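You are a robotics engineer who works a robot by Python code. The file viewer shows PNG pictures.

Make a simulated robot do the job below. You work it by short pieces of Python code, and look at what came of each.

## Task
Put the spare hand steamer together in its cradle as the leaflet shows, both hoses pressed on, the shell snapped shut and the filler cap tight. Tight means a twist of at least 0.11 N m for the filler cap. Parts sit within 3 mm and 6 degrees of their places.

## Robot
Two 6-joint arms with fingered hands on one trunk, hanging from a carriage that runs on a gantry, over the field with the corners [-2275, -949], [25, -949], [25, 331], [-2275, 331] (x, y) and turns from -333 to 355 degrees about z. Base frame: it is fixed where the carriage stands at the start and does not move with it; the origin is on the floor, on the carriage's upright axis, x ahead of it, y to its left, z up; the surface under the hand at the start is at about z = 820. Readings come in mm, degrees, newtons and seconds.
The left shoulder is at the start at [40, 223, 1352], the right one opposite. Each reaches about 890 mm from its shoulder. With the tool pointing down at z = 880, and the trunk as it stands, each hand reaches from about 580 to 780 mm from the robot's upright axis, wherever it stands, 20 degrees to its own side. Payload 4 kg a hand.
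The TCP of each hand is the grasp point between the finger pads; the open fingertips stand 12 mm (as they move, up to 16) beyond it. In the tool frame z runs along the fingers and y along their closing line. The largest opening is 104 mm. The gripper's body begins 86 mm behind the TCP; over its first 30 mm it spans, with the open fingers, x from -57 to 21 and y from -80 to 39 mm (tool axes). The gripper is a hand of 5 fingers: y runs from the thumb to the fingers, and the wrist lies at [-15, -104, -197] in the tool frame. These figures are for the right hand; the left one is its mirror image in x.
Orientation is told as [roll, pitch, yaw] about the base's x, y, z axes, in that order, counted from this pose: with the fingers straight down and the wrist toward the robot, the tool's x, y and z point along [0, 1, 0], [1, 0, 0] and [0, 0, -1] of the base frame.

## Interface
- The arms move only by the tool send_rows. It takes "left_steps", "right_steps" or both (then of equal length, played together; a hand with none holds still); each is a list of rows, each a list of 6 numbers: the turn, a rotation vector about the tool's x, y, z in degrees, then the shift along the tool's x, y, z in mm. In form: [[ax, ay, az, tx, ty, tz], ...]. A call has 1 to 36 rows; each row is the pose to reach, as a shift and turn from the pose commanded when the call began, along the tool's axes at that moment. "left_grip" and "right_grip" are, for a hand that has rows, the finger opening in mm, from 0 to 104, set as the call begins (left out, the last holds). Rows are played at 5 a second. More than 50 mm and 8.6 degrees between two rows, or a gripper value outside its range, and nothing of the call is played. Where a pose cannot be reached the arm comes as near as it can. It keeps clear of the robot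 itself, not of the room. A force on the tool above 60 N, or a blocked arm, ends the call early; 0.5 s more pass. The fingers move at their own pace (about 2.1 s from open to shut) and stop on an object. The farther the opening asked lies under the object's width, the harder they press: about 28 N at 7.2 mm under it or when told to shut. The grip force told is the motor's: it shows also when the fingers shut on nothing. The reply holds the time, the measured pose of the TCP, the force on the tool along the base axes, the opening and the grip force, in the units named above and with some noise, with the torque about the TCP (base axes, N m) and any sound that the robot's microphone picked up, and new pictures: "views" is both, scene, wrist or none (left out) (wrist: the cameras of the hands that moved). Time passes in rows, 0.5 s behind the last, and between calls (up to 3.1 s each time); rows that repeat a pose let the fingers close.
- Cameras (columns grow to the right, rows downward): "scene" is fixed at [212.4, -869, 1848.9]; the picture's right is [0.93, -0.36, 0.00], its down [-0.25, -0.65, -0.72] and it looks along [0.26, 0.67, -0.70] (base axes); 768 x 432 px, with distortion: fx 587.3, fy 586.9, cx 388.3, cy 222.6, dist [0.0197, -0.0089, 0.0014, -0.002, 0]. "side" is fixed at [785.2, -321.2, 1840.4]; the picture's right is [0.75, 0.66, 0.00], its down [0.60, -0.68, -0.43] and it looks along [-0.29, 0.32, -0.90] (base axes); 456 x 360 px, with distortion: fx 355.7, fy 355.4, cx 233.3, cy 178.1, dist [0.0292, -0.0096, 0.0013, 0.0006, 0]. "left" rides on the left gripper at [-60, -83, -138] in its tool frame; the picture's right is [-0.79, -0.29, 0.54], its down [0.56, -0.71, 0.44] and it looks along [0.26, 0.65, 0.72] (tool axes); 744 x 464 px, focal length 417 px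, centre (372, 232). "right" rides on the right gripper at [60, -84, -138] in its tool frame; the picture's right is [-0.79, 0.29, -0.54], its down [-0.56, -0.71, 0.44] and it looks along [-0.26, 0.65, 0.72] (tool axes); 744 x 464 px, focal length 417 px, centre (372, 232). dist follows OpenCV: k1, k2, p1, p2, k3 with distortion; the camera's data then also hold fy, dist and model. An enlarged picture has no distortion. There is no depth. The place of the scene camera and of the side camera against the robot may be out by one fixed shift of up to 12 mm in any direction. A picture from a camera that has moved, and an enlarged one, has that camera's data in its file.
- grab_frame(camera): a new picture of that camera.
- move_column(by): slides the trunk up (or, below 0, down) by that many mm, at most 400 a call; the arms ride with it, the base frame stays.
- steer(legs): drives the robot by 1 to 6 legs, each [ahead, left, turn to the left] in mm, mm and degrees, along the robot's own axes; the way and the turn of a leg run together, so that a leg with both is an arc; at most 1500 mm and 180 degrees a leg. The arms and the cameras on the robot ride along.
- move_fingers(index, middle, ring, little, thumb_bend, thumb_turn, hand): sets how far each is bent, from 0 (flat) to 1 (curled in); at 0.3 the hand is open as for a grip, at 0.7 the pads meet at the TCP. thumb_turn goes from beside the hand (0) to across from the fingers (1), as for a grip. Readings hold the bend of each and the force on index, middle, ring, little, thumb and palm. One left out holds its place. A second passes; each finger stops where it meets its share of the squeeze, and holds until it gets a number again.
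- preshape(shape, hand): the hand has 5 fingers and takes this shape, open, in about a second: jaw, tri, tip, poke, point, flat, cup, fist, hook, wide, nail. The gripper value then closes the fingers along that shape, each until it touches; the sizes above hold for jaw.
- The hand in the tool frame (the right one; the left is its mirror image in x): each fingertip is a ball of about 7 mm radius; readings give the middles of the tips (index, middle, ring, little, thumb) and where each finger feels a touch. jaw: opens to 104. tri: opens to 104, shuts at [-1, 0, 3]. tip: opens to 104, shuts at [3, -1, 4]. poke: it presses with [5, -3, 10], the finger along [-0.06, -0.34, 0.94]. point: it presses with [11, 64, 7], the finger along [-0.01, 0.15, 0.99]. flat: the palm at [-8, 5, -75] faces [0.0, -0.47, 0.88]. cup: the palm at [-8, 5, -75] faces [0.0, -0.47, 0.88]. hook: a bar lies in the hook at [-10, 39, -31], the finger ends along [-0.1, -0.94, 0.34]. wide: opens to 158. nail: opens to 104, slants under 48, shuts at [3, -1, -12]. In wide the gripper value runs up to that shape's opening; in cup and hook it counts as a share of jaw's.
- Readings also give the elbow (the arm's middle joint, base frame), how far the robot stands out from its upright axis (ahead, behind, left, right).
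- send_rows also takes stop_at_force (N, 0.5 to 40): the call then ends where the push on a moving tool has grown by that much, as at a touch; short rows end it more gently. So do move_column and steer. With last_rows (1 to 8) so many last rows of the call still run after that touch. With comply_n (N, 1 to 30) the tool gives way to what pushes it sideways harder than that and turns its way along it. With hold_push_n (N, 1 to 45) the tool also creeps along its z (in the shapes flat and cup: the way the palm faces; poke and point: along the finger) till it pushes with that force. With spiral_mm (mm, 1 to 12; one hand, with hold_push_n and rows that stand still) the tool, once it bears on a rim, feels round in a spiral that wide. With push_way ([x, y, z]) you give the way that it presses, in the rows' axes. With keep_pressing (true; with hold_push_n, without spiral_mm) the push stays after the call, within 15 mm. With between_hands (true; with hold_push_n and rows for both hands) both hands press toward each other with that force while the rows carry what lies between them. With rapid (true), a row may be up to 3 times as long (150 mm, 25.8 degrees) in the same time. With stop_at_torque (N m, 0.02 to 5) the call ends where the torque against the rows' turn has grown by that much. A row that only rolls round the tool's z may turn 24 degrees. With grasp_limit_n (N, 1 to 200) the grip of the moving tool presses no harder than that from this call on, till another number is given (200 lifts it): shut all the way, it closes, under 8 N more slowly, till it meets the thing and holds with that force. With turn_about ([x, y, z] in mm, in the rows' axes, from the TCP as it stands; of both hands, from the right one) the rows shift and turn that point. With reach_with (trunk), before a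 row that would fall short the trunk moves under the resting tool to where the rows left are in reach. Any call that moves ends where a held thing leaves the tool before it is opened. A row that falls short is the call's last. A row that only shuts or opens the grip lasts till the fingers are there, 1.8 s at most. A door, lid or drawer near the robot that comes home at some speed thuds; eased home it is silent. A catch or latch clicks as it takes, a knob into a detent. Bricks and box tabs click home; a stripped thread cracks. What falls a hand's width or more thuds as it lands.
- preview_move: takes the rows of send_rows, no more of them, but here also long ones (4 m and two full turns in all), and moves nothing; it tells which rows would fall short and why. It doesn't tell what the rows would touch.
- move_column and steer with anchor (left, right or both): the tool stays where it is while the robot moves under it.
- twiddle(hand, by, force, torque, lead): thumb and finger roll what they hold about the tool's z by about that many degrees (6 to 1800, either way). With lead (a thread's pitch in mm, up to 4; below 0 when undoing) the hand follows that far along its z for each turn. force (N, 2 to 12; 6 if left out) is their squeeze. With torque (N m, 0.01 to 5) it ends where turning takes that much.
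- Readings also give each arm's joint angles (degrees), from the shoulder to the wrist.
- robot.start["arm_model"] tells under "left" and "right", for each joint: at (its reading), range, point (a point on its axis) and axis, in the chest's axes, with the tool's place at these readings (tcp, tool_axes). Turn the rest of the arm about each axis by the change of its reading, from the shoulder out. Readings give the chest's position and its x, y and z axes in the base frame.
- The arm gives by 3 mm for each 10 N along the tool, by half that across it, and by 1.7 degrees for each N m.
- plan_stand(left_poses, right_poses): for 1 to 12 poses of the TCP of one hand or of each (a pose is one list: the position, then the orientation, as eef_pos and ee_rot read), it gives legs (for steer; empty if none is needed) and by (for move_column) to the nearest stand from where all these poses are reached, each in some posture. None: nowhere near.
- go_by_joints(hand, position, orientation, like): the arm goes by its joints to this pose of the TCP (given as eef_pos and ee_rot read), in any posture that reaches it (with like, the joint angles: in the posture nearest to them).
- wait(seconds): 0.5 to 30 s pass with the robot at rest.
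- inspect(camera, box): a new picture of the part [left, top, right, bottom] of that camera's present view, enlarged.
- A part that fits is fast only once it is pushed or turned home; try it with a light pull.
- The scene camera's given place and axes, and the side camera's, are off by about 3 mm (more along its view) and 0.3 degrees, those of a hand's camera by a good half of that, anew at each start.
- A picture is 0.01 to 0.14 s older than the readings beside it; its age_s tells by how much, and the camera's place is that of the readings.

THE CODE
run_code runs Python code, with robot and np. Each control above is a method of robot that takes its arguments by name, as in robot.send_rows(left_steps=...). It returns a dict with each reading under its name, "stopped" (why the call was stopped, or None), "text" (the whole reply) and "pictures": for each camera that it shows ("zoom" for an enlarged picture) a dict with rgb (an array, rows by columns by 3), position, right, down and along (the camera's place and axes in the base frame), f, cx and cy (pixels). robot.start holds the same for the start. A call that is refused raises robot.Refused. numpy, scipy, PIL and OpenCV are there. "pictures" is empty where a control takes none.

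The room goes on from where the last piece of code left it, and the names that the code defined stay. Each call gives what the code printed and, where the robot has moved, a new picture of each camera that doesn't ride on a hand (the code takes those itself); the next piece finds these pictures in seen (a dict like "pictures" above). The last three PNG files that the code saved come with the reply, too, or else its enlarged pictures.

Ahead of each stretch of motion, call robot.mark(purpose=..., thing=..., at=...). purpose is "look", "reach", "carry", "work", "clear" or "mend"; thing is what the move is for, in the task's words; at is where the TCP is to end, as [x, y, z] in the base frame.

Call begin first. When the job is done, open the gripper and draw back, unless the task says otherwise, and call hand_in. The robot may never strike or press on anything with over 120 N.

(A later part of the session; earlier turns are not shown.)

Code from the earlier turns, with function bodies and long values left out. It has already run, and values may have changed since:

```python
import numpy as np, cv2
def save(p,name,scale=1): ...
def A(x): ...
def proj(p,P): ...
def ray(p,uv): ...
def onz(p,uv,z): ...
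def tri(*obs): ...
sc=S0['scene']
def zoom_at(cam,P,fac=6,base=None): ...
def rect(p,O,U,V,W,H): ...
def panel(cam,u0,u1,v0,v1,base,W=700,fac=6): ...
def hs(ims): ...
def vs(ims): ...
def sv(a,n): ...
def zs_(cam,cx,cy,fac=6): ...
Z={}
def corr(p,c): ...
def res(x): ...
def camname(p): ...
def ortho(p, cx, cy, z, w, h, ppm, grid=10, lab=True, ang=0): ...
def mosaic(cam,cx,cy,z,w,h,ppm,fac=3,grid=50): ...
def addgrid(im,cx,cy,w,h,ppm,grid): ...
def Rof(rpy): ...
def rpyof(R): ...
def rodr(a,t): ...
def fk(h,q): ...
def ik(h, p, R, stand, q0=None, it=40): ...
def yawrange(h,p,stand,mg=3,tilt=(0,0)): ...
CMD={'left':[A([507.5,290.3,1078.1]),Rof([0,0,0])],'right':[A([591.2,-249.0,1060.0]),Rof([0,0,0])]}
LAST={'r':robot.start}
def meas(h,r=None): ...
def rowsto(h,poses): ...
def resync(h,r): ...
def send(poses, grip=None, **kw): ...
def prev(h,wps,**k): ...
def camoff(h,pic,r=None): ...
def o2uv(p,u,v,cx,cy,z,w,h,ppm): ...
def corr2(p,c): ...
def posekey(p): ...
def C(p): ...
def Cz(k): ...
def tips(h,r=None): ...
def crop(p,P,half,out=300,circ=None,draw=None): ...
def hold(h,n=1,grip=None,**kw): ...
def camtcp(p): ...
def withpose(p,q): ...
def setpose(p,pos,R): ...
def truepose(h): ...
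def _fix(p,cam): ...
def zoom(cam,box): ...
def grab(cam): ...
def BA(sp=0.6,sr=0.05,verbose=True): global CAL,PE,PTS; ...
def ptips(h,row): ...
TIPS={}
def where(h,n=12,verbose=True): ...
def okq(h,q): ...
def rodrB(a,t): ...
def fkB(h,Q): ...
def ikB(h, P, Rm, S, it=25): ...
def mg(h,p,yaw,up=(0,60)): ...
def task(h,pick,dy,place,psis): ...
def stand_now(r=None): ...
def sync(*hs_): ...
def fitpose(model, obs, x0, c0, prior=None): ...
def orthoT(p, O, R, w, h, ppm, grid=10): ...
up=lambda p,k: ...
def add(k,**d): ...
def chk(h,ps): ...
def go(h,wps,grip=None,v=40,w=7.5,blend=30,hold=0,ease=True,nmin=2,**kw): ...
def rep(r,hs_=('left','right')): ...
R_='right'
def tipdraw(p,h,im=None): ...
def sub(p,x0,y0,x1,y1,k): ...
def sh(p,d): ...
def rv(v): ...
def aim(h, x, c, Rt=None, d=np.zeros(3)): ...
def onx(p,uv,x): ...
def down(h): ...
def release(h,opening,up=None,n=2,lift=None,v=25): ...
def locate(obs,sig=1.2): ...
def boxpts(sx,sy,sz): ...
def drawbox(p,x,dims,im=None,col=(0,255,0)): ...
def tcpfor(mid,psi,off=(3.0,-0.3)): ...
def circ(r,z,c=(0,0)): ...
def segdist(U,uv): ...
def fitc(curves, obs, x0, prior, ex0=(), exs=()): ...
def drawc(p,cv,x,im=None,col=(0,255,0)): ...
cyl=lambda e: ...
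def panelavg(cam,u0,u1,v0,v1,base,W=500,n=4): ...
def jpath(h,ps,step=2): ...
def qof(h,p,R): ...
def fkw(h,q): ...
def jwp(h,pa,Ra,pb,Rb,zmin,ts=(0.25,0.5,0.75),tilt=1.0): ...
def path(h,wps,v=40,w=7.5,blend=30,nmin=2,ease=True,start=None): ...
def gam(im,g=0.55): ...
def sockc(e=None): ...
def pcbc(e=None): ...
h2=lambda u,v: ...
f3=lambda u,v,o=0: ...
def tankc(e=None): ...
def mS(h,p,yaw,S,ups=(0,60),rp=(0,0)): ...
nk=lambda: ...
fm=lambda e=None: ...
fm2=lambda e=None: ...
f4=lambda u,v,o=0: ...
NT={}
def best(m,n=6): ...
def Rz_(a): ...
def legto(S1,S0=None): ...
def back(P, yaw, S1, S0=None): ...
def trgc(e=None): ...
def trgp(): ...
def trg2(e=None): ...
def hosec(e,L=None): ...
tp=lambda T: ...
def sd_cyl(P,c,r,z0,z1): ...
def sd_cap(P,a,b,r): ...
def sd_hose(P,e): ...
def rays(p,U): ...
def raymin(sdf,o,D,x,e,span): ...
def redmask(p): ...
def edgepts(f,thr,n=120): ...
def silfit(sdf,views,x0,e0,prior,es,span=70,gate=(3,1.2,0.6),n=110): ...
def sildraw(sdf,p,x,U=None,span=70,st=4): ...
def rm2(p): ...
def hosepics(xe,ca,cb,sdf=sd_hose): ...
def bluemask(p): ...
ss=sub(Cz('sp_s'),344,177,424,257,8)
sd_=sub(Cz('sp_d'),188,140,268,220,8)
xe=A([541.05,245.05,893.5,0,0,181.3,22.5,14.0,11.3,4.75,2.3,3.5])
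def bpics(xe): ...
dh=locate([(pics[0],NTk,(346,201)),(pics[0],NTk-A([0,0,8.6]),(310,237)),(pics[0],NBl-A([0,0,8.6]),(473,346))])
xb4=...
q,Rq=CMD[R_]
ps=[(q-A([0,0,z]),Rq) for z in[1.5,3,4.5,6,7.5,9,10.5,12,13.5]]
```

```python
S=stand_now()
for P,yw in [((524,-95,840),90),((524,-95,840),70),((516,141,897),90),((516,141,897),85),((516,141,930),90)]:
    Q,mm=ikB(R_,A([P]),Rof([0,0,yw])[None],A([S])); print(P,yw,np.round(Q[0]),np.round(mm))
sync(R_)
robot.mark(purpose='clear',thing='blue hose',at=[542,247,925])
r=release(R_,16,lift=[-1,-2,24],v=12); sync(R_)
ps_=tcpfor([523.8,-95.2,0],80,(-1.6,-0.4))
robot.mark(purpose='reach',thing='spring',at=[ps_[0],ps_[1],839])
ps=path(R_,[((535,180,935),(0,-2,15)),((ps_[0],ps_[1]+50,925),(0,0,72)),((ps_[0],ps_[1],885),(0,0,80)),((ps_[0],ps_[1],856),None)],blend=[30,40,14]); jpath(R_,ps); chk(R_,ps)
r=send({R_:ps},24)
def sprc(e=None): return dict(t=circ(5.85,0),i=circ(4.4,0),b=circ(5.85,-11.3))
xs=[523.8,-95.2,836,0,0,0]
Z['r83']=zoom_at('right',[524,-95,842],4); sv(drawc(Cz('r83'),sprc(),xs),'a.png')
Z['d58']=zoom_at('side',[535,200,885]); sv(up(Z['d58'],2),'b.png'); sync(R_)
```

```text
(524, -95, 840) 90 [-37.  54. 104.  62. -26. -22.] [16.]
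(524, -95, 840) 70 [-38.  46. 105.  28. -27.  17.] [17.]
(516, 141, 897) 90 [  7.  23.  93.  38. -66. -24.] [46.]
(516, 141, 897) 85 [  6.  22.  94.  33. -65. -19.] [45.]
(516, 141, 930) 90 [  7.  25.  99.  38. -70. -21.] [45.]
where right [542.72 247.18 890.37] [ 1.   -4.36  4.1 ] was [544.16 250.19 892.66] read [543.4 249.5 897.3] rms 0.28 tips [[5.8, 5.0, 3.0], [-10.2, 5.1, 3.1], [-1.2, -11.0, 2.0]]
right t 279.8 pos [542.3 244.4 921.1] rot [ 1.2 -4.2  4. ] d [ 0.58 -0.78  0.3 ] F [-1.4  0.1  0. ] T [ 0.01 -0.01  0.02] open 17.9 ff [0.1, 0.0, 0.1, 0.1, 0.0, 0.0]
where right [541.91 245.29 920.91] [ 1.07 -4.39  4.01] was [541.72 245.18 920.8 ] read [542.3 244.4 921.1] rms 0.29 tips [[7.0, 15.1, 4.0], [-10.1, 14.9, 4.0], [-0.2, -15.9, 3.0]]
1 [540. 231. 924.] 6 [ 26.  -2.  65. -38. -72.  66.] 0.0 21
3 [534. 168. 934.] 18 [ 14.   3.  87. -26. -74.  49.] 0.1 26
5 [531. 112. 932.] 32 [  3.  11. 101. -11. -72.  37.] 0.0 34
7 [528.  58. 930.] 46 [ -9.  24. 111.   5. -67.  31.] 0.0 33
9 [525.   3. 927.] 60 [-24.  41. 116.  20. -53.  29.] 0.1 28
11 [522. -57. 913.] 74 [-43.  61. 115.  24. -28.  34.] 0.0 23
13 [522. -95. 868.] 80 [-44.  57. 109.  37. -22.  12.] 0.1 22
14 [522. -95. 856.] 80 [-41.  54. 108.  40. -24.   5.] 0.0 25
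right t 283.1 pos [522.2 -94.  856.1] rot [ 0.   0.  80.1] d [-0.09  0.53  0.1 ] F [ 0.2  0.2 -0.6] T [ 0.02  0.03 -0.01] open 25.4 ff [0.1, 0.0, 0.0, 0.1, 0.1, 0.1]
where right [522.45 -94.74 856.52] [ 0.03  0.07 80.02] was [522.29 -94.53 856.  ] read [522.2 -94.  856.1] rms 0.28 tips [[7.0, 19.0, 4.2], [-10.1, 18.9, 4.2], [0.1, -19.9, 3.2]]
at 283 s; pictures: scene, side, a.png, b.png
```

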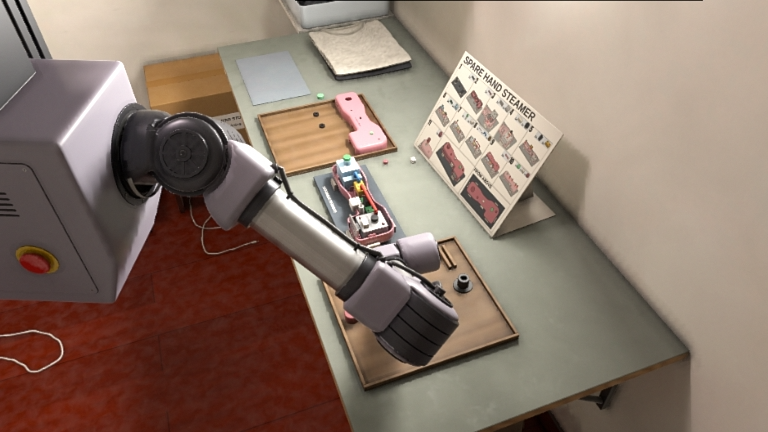

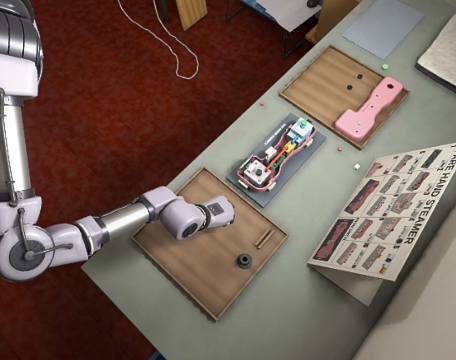

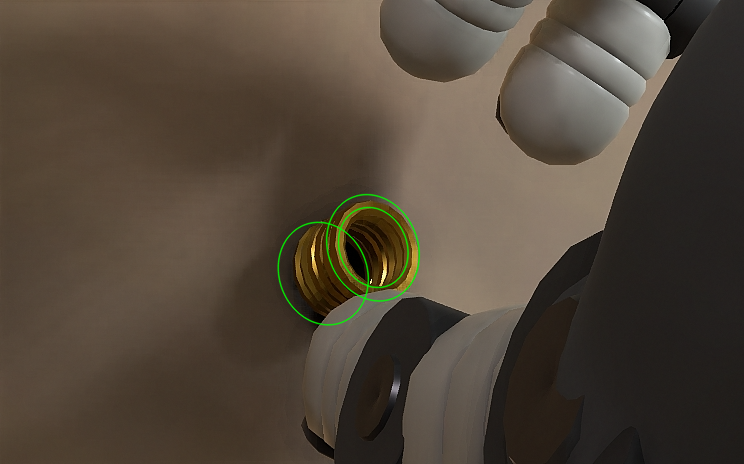

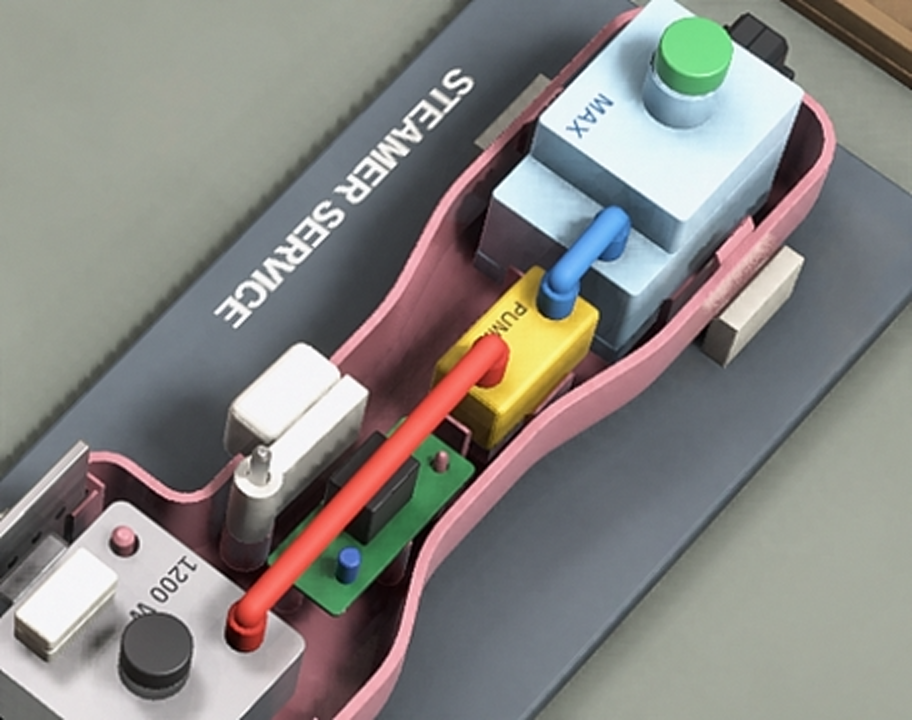

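```python
def sprc(e): return dict(t=circ(e[0],0),i=circ(e[0]-1.4,0),b=circ(e[0],-e[1]))
p=Cz('r83')
obs=[(p,'t',[(335,240),(345,212),(372,201),(400,214),(417,255),(408,285)]),(p,'b',[(295,270),(300,240),(318,225),(303,298),(320,317)]),
(ss,'t',[(402,275),(440,205),(520,185),(600,205),(520,362),(450,340)]),(ss,'b',[(400,420),(450,475),(520,495),(590,478)]),
(sd_,'t',[(811-640,292),(908-640,203),(1003-640,292),(908-640,383),(840-640,228),(975-640,228)]),(sd_,'b',[(918-640,428),(975-640,408),(860-640,402)])]
xs2=fitc(sprc,obs,xs,[3,3,3,.1,.1,.1],[5.6,10],[2,3])
sv(hs([drawc(p,sprc(xs2[6:]),xs2),drawc(ss,sprc(xs2[6:]),xs2)]),'a.png')
```

```text
fit [523.85 -95.46 836.76  -0.01   0.     0.     5.51   9.35] res [0.3, 0.3, 0.4, 0.3, 0.3, 0.1, 0.4, 0.3, 0.3, 0.0, -0.4, -0.2, -0.1, 0.2, 0.1, 0.1, 0.1, -0.4, -0.1, -0.0, 0.1, -0.3, -0.3, -0.4, -0.2, -0.4, -0.4, -0.0, -0.3, 0.5]
at 283 s; pictures: a.png
```

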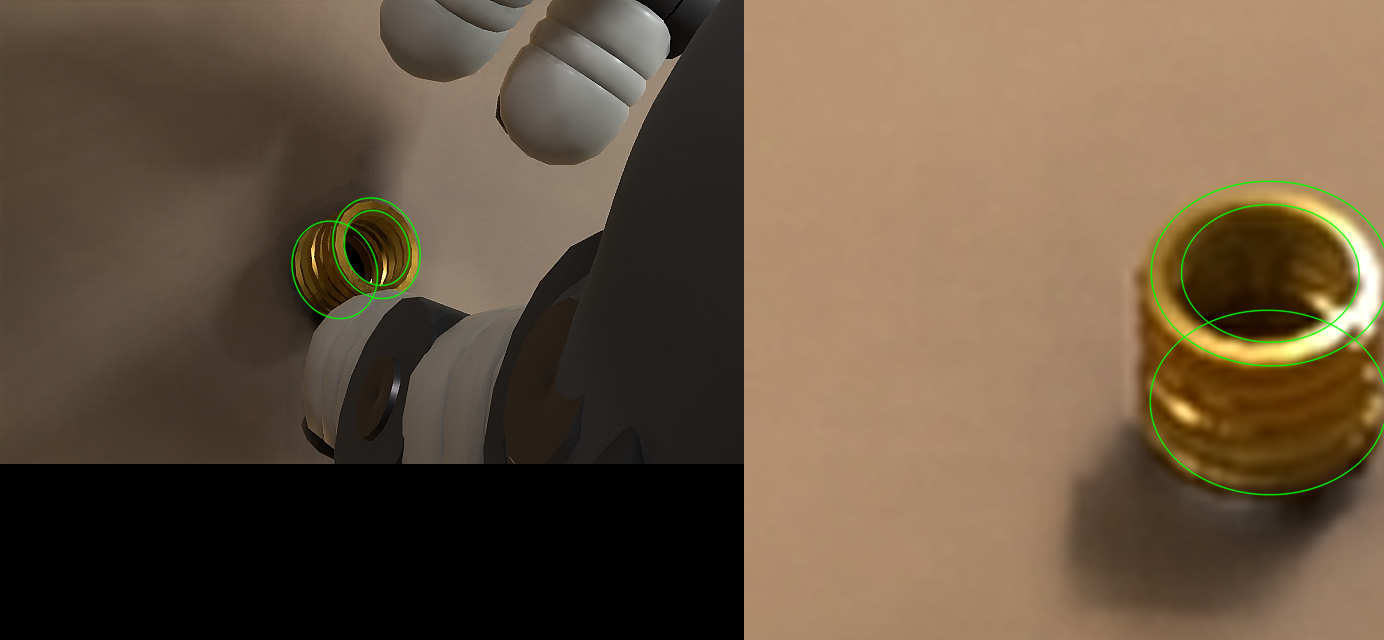

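```python
p0=CMD[R_][0]; R=CMD[R_][1]
ps=[(A([522.3,-94.8,z]),R) for z in[852,847.5,843.5,841,839.5,838.5,837.8]]
chk(R_,ps); r=send({R_:ps},stop_at_force=1.5)
r=hold(R_,1,grip=0,grasp_limit_n=9)
Z['r84']=zoom_at('right',[524,-95,835],4); sv(drawc(Cz('r84'),sprc(xs2[6:]),xs2),'a.png')
```

```text
right t 284.8 pos [521.6 -95.5 838.1] rot [-0.1  0.  80.1] d [-0.7 -0.7  0.3] F [-0.3 -0.2  0.2] T [-0.01  0.01  0.05] open 25.4 ff [0.0, 0.1, 0.0, 0.1, 0.1, 0.0]
right t 286.4 pos [521.7 -95.4 838.1] rot [-0.1  0.  80.1] d [-0.6 -0.6  0.3] F [-0.4  0.2  2.6] T [-0.01  0.    0.05] open 4.1 ff [8.7, 3.7, 0.0, 0.0, 5.4, 0.0]
   >  {'right_mean force': [-0.17, 0.08, 0.32], 'right_touch': [[4.8, 8.1, 6.2], [-4.7, 3.0, 1.6], None, None, [-0.2, -2.2, 1.9]]}
at 286 s; pictures: scene, side, a.png
```

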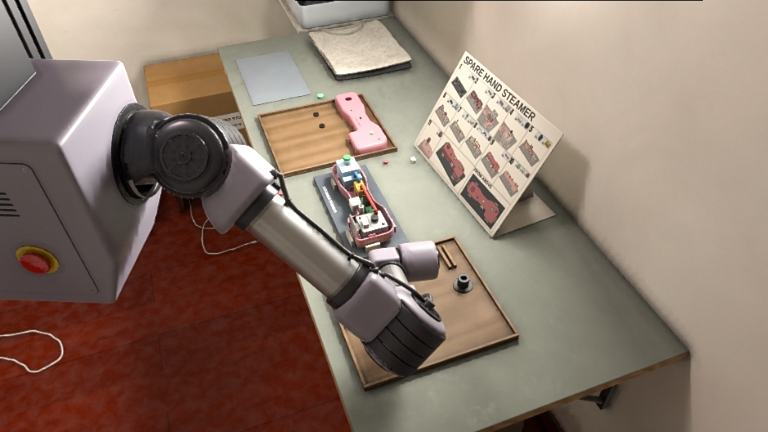

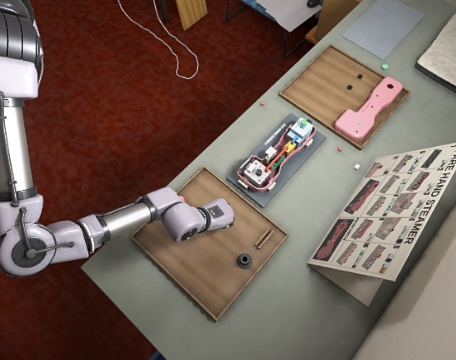

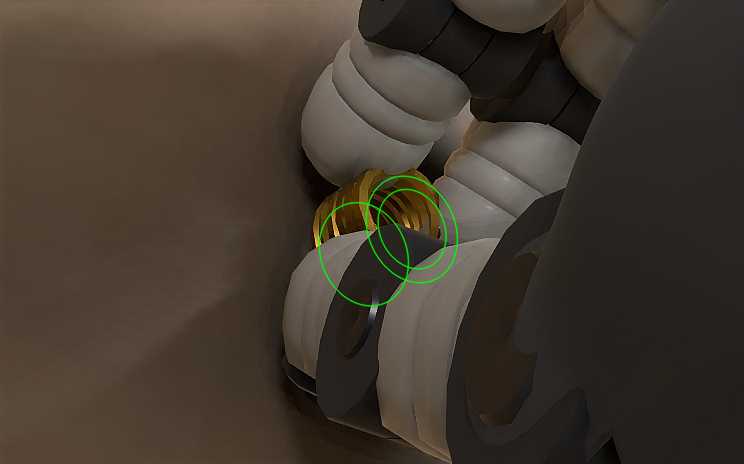

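```python
pp_=tcpfor([516.5,141.6,0],88,(0,2.6))
robot.mark(purpose='carry',thing='spring',at=[pp_[0],pp_[1],897])
p0=CMD[R_][0]
r=go(R_,[((p0[0],p0[1],875),None),((520,-10,925),(0,0,83)),((pp_[0],pp_[1],925),(0,0,88)),((pp_[0],pp_[1],912),None)],v=34,blend=[20,50,7])
Z['r85']=zoom_at('right',[516,145,897],3); Z['s57']=zoom_at('scene',[516,142,897]); Z['d59']=zoom_at('side',[516,142,897])
xe=[516.5,141.6,909.5,0,0,0]; sc_=sprc([5.6,10]); sc_['pin']=A([0,0,894.5-909.5])
sv(drawc(Cz('r85'),sc_,xe),'a.png'); sv(hs([drawc(sub(Cz('s57'),320,130,480,290,4),sc_,xe),drawc(sub(Cz('d59'),150,100,310,260,4),sc_,xe)]),'b.png')
```

```text
right t 289.1 pos [515.1 140.  910.9] rot [ 0.2  0.  88.2] d [-1.31  1.   -1.1 ] F [ 0.3  0.5 -0.8] T [ 0.    0.01 -0.01] open 1.1 ff [6.2, 4.5, 0.0, 0.0, 2.7, 0.1]
   >  {'right_touch': [[4.8, 5.6, 4.4], [-6.4, 2.7, 4.1], None, None, [1.1, -1.0, 2.6]]}
at 289 s; pictures: scene, side, a.png, b.png
```

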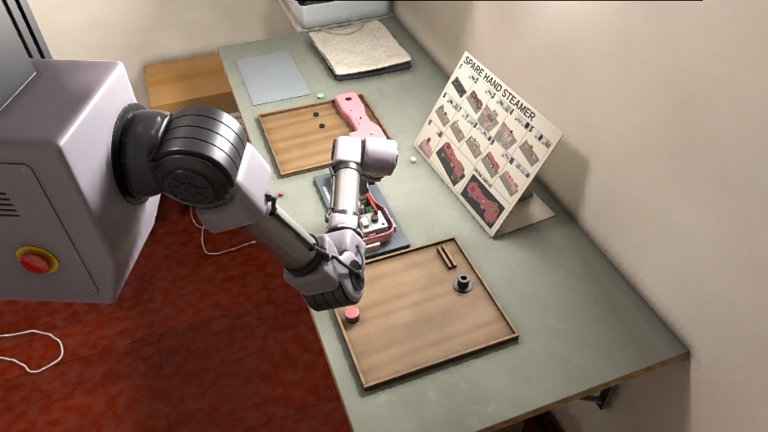

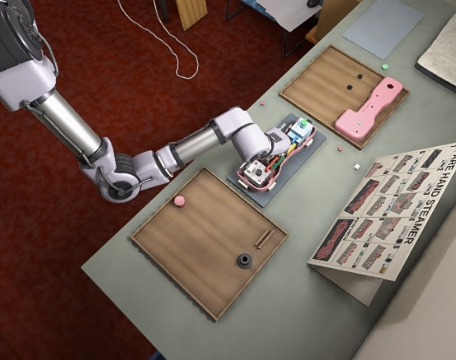

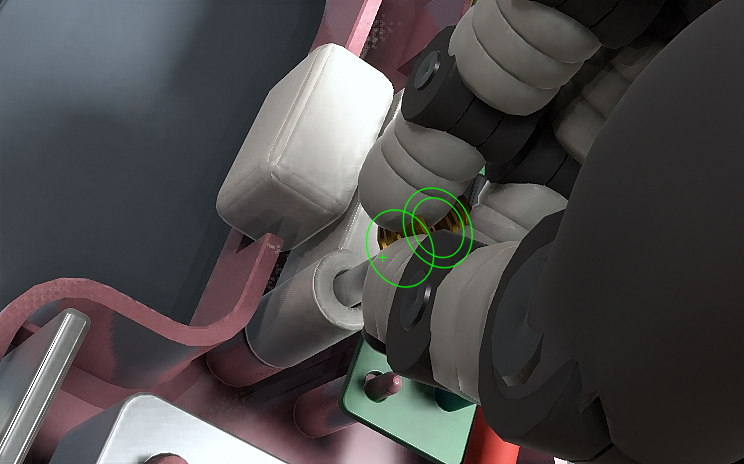

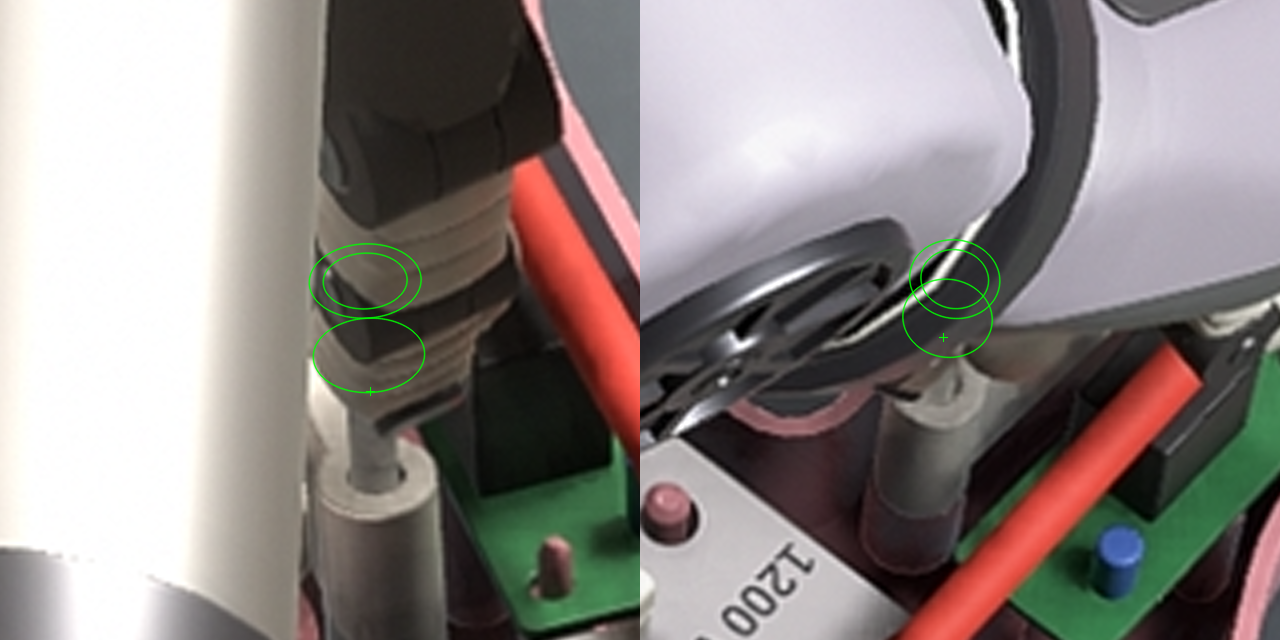

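```python
Z['r86']=zoom_at('right',[516.5,141.6,903],8)
p=Cz('r86'); sv(hs([gam(p['rgb'],0.6),gam(drawc(p,sc_,xe),0.6)]),'a.png')
print(LAST['r']['right_fingertips'])
P0,R0=CMD[R_]; sync(R_); print(TIPS[R_])
p5=Cz('r85')
dh=locate([(p5,'c_pin2',(397,382)),(p5,(516.4,141.7,882.7),(350,290)),(p5,NT['n-top_i'],(279,236))])
```

```text
[[6.3, 6.7, 4.4], [-9.6, 2.3, 3.4], [-27.0, -3.6, -64.9], [-43.2, -7.4, -70.8], [-1.0, -8.3, 1.1]]
where right [516.31 138.87 911.81] [-0.03 -0.   88.02] was [516.41 139.   912.  ] read [515.1 140.  910.9] rms 0.26 tips [[5.9, 7.0, 4.0], [-10.1, 2.0, 3.0], [-1.0, -7.8, 2.0]]
[[  5.9    6.96   3.97]
 [-10.1    2.02   2.99]
 [-27.05  -4.01 -65.11]
 [-43.08  -6.87 -70.98]
 [ -1.01  -7.79   1.96]]
hand off [-0.94  1.93 -1.85] res [-1.0, -0.3, -0.0, -0.2, 0.9, 0.5]
at 289 s; pictures: scene, side, a.png
```

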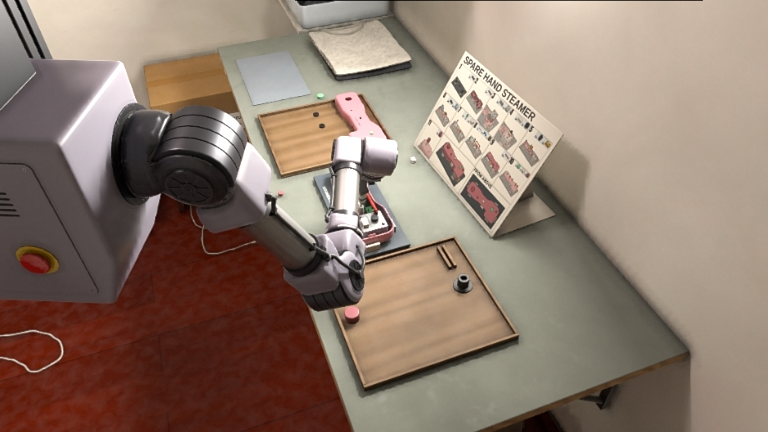

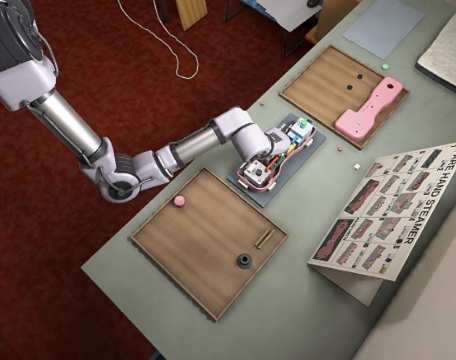

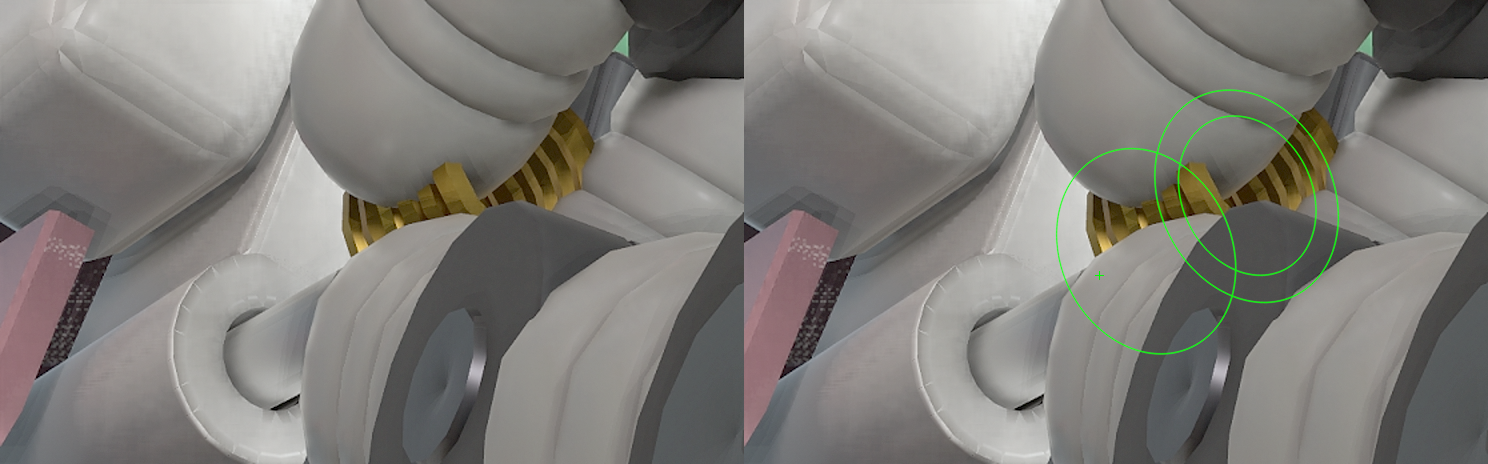

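```python
p0,R=CMD[R_]
ps=[(A([516.5,137.9,z]),R) for z in[911,909,907,905,903,901.5,900,898.8]]
chk(R_,ps); r=send({R_:ps},stop_at_force=2)
Z['r87']=zoom_at('right',[516.5,141.6,890],6); Z['s58']=zoom_at('scene',[516,142,890])
xe=[516.5,141.6,896,0,0,0]; sc_=sprc([5.4,10])
sv(hs([gam(drawc(Cz('r87'),sc_,xe),0.6),drawc(sub(Cz('s58'),320,150,480,290,3.3),sc_,xe)]),'a.png')
```

```text
right t 291.2 pos [515.7 136.9 898.5] rot [ 0.2 -0.2 88.1] d [-0.8 -1.  -0.3] F [0.5 0.2 0.4] T [0.01 0.01 0.  ] open 1.2 ff [6.6, 4.2, 0.0, 0.0, 3.0, 0.1]
   >  {'right_touch': [[5.1, 5.9, 3.5], [-5.6, 3.2, 3.1], None, None, [1.9, -1.4, 2.8]]}
at 291 s; pictures: scene, side, a.png
```

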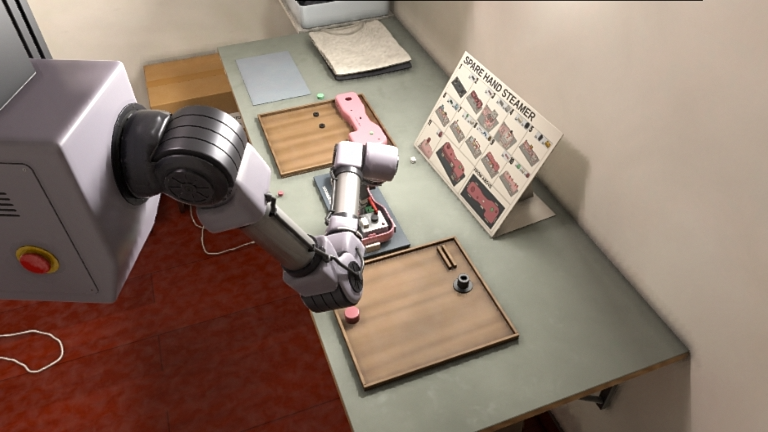

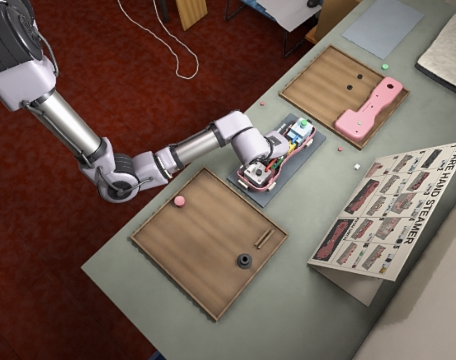

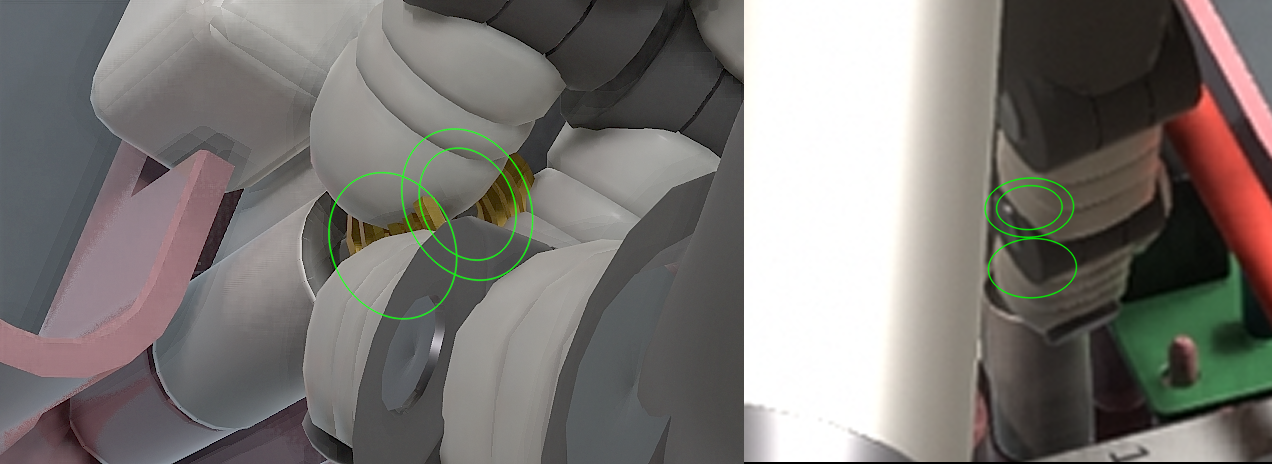

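```python
G=A([[x,y,hd,z] for x in(-130,-90,-50,-15,15) for y in (130,180,230,280,320) for hd in (30,42,54,66,78) for z in(1300,1350,1400,1450)]); MG={}
anyy=lambda P,ys=(-30,0,30,60,90),up=(0,50): np.max([mg(R_,P,y,up) for y in ys],0)
T={}
T['shell']=np.minimum(mg(R_,(640,545,850),0,(0,90)),mg(R_,(531,185,895),0,(0,60)))
T['press']=np.minimum(anyy((531,60,905)),anyy((531,320,905)))
T['lens']=anyy((587,743,833)); T['slider']=np.minimum(mg(R_,(737,328,833),0),mg(R_,(540,182,905),0))
T['plug1']=anyy((657,349,833)); T['plug2']=anyy((352,323,833)); T['cap']=anyy((403,-128,845),(-90,-60,-30,0,30,60))
T['screw']=np.minimum(mg(R_,(532,296,925),90,(0,30)),mg(R_,(532,296,925),-10,(0,30)))
M=np.stack(list(T.values()),1); print(list(T))
for name,cols in[('all',range(8)),('no cap',[0,1,2,3,4,5,7]),('no cap, plug2',[0,1,2,3,4,7])]:
    m=M[:,list(cols)].min(1); print(name)
    for i in np.argsort(-m)[:4]: print(G[i],np.round(M[i]))
M4=M.reshape(-1,4,8).max(1); m=M4.min(1); print('column free')
for i in np.argsort(-m)[:6]: print(G[4*i,:3],np.round(M4[i]),M.reshape(-1,4,8)[i].argmax(0))
Z['u_d']=zoom_at('side',[640,548,850],3.2); Z['u_s']=zoom_at('scene',[640,548,850],4.5)
sv(up(Z['u_d'],2),'a.png'); sv(up(Z['u_s'],2),'b.png')
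```

```text
['shell', 'press', 'lens', 'slider', 'plug1', 'plug2', 'cap', 'screw']
all
[ -15.  180.   30. 1350.] [-20.  15. -20. -20.  20. -20.  15. -20.]
[ -15.  180.   78. 1400.] [-20. -20. -20. -20.  38.  17. -20. -20.]
[ -15.  180.   78. 1350.] [-20. -20. -20. -20.  24.   8. -20. -20.]
[ -15.  180.   78. 1300.] [-20. -20.  16. -20.  16.   1. -20. -20.]
no cap
[ -15.  180.   30. 1350.] [-20.  15. -20. -20.  20. -20.  15. -20.]
[ -15.  180.   78. 1400.] [-20. -20. -20. -20.  38.  17. -20. -20.]
[ -15.  180.   78. 1350.] [-20. -20. -20. -20.  24.   8. -20. -20.]
[ -15.  180.   78. 1300.] [-20. -20.  16. -20.  16.   1. -20. -20.]
no cap, plug2
[ -15.  180.   30. 1350.] [-20.  15. -20. -20.  20. -20.  15. -20.]
[ -15.  180.   78. 1400.] [-20. -20. -20. -20.  38.  17. -20. -20.]
[ -15.  180.   78. 1350.] [-20. -20. -20. -20.  24.   8. -20. -20.]
[ -15.  180.   78. 1300.] [-20. -20.  16. -20.  16.   1. -20. -20.]
column free
[-130.  130.   30.] [-20.  22. -20. -20. -20.  -5.  44.   2.] [0 1 0 0 0 3 3 2]
[-130.  130.   42.] [-20.  34. -20. -20. -15.  18.  29.  19.] [0 2 0 0 0 3 3 3]
[-130.  130.   54.] [-20.  34. -20. -20.  26.  35.  15.  32.] [0 3 0 0 0 2 3 3]
[-130.  130.   66.] [-20.   5. -20. -20.  43.  36. -20.  31.] [0 3 0 0 0 3 0 3]
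[-130.  130.   78.] [-20. -20. -20. -20.  35.  36. -20. -20.] [0 0 0 0 1 3 0 0]
[-130.  180.   30.] [-20.  26. -20. -20. -20.   4.  40.   6.] [0 1 0 0 0 3 3 3]
at 291 s; pictures: a.png, b.png
```

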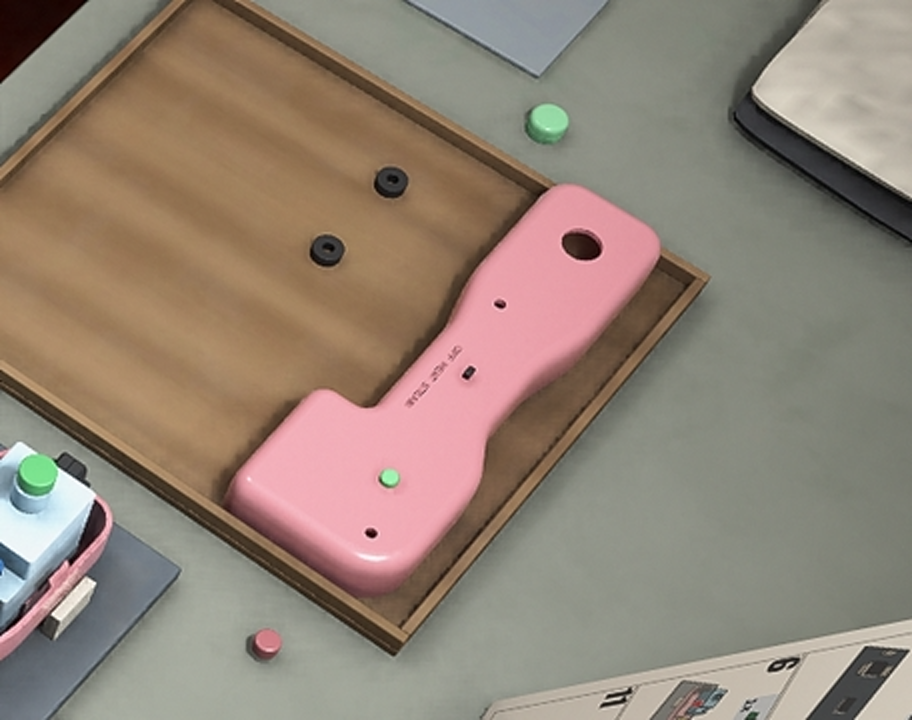

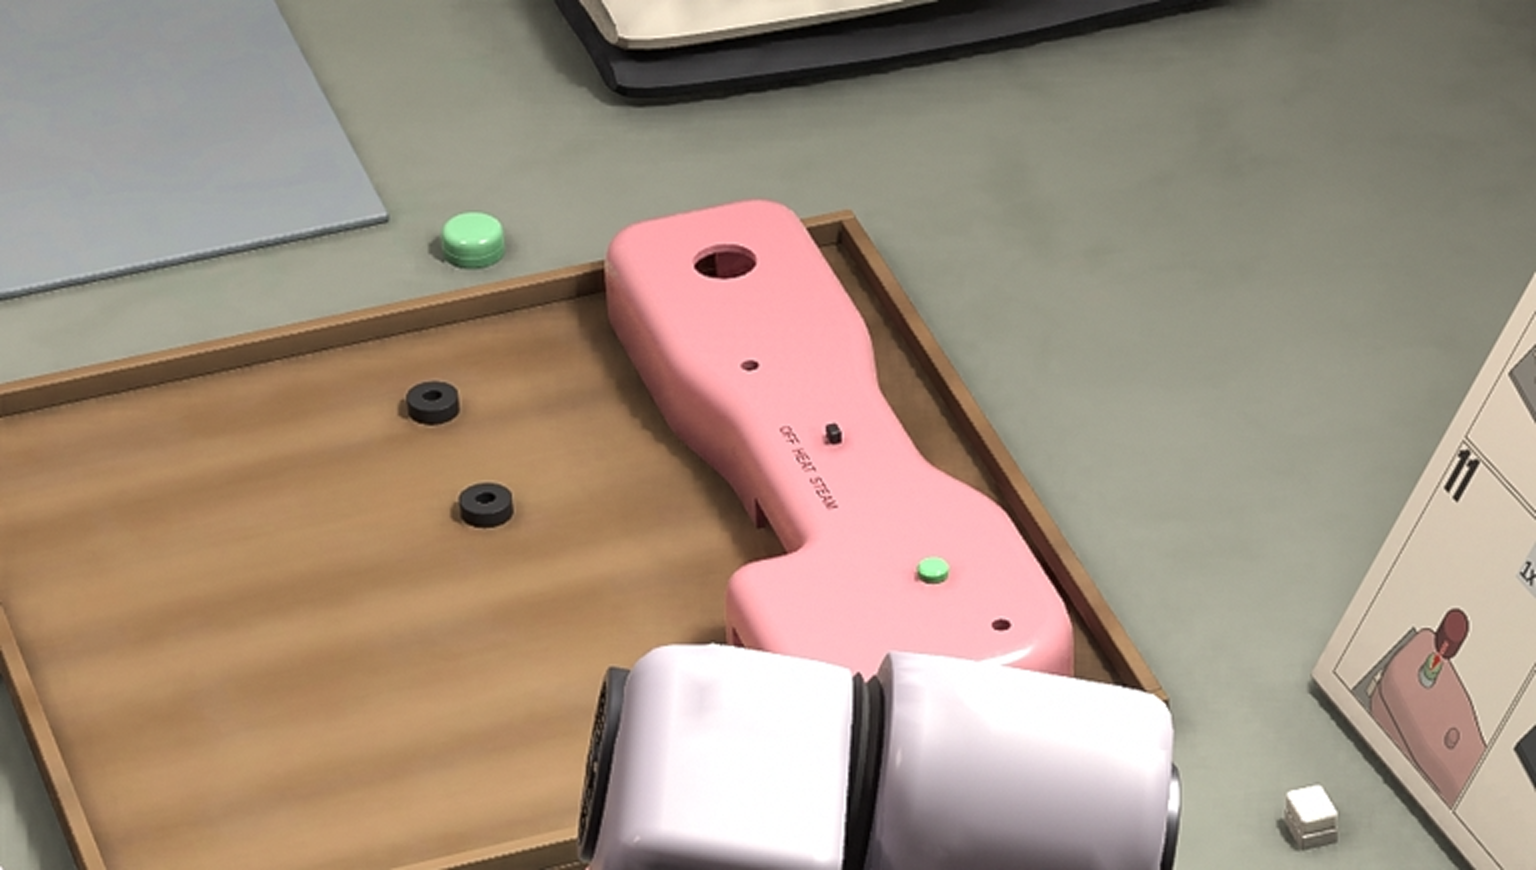

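```python
G=A([[x,y,hd,z] for x in(-170,-120,-70,-25,15) for y in (-100,0,100,200,260,320) for hd in (-60,-45,-30,-15,0,15,30,45,60) for z in(1300,1360,1420,1480)]); MG={}
TT={}
for h in('right','left'):
    sg=1 if h=='right' else -1
    anyy=lambda P,ys=(-60,-30,0,30,60,90),up=(0,50): np.max([mg(h,P,sg*y,up) for y in ys],0)
    T={}
    T['shell']=np.minimum(mg(h,(640,545,850),0,(0,80)),mg(h,(531,185,895),0,(0,60)))
    T['press']=np.minimum(anyy((531,60,905)),anyy((531,320,905)))
    T['lens']=np.minimum(anyy((587,743,833)),anyy((545,95,905))); T['slider']=np.minimum(anyy((737,328,833),(0,)),anyy((540,182,905),(0,)))
    T['plug1']=np.minimum(anyy((657,349,833)),anyy((556,61,905))); T['plug2']=np.minimum(anyy((352,323,833)),anyy((528,229,905))); T['cap']=anyy((403,-128,845))
    T['screw']=np.minimum(mg(h,(532,296,925),80*sg,(0,30)),mg(h,(532,296,925),-10*sg,(0,30)))
    M=np.stack(list(T.values()),1); TT[h]=M; print(h,list(T))
    for j,n in enumerate(T):
        for i in np.argsort(-M[:,j])[:2]: print('  ',n,G[i],np.round(M[i]))
```

```text
right ['shell', 'press', 'lens', 'slider', 'plug1', 'plug2', 'cap', 'screw']
   shell [ -25.  320.   45. 1420.] [ 12. -20. -20.  21.  13.  19. -20.  29.]
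   shell [  15.  320.   45. 1420.] [ 11. -20. -20.  19. -20.  16. -20.  23.]
   press [-120.  260.   45. 1480.] [-20.  41. -20. -20. -20.  38.  16.  34.]
   press [-120.  200.   45. 1480.] [-20.  40. -20. -20. -20.  31.  24.  28.]
   lens [-170. -100.  -60. 1300.] [-20. -20. -20. -20. -20. -20. -20. -20.]
   lens [-170. -100.  -60. 1360.] [-20. -20. -20. -20. -20. -20. -20. -20.]
   slider [ -25.  320.   45. 1420.] [ 12. -20. -20.  21.  13.  19. -20.  29.]
   slider [ -25.  200.   60. 1420.] [ -9. -20. -20.  21. -20.  21. -20.  23.]
   plug1 [ -70.  320.   30. 1360.] [-20.  29. -20. -20.  30.  22. -20.  15.]
   plug1 [  15.  260.   45. 1480.] [-20.  26. -20.  -4.  29.  21.   2.  16.]
   plug2 [-170.  100.   60. 1420.] [-20.  32. -20. -20. -20.  42. -20.  35.]
   plug2 [-120.  320.   45. 1480.] [-20.  33. -20. -20. -20.  41.  10.  41.]
   cap [-120.  320.    0. 1360.] [-20.   3. -20. -20. -20. -20.  47. -20.]
   cap [  15.  260.    0. 1480.] [-20. -20. -20. -20. -20. -20.  47. -20.]
   screw [-120.  320.   45. 1480.] [-20.  33. -20. -20. -20.  41.  10.  41.]
   screw [-170.  260.   45. 1420.] [-20.  33. -20. -20. -20.  41.   9.  39.]
left ['shell', 'press', 'lens', 'slider', 'plug1', 'plug2', 'cap', 'screw']
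   shell [-170.  320.  -45. 1360.] [ 25.  30.  19. -20.  17.  28. -20.  29.]
   shell [-120.  320.  -45. 1420.] [ 24.  27.  20. -20.  21.  30. -20.  35.]
   press [-120.    0.  -30. 1480.] [-20.  42. -20. -20. -20.  40.  14.  17.]
   press [ -70.    0.  -30. 1480.] [-20.  42. -20. -20. -20.  34.   7.  31.]
   lens [ -25.  320.  -45. 1480.] [  8.  25.  29. -20.  27.  31. -20.  27.]
   lens [ -70.  320.  -45. 1420.] [ 17.  28.  25.  -7.  30.  24. -20.  33.]
   slider [ -25.  320.  -60. 1420.] [-20.  21. -20.  30.  38.  15.   8. -20.]
   slider [ -25.  200.  -45. 1420.] [-20.  24.  10.  29.  35.  16. -13. -20.]
   plug1 [  15.  260.  -60. 1480.] [-20.  28.   3.  21.  42.  11.   2. -20.]
   plug1 [ -70.  320.  -60. 1420.] [-20.  26. -20.  23.  41.  25.  19. -20.]
   plug2 [ -25.    0.  -15. 1480.] [-20.  26. -20. -20. -20.  43. -20.  34.]
   plug2 [ -70.    0.  -15. 1480.] [-20.  25. -20. -20. -20.  42. -19.  23.]
   cap [-170. -100.  -45. 1480.] [-20.  27. -20. -20. -20.  15.  48. -20.]
   cap [-170.  100.  -60. 1420.] [-20. -20. -20. -20.  -4.   5.  46. -58.]
   screw [ -70.  100.  -30. 1480.] [-20.  33. -20. -20.  -9.  36. -11.  41.]
   screw [-120.  260.  -45. 1480.] [  5.  31. -20. -20. -20.  36. -20.  41.]
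at 291 s; pictures: none, as the robot has not moved
```

```python
def both(P,key,half=28,out=420,n=2):
    ims=[]
    for cam in('scene','side'):
        p=zoom_at(cam,P); p['rgb']=np.mean([np.asarray(p['rgb']).astype(float)]+[zoom_at(cam,P)['rgb'] for i in range(n-1)],0).astype('uint8'); p=C(p); u,v=proj(p,P)[0]; k=p['f']/np.dot(A(P)-p['position'],p['along'])
        q=sub(p,u-half*k,v-half*k,u+half*k,v+half*k,out/(2*half*k)); Z[key+'_'+cam]=q; ims.append(q['rgb'])
    return hs(ims)
sv(vs([hs([both((737,328,825),'sl',16),both((587,743,825),'le',16)]),hs([both((657.5,349.2,826),'p1',16),both((352.5,323.5,826),'p2',16)])]),'a.png')
im=panelavg('scene',0.79,1.0,0.36,0.68,sc,W=800); im2=panelavg('scene',0.38,0.82,0.66,1.0,sc,W=900)
sv(hs([im,im2]),'b.png')
```

```text
at 291 s; pictures: a.png, b.png
```

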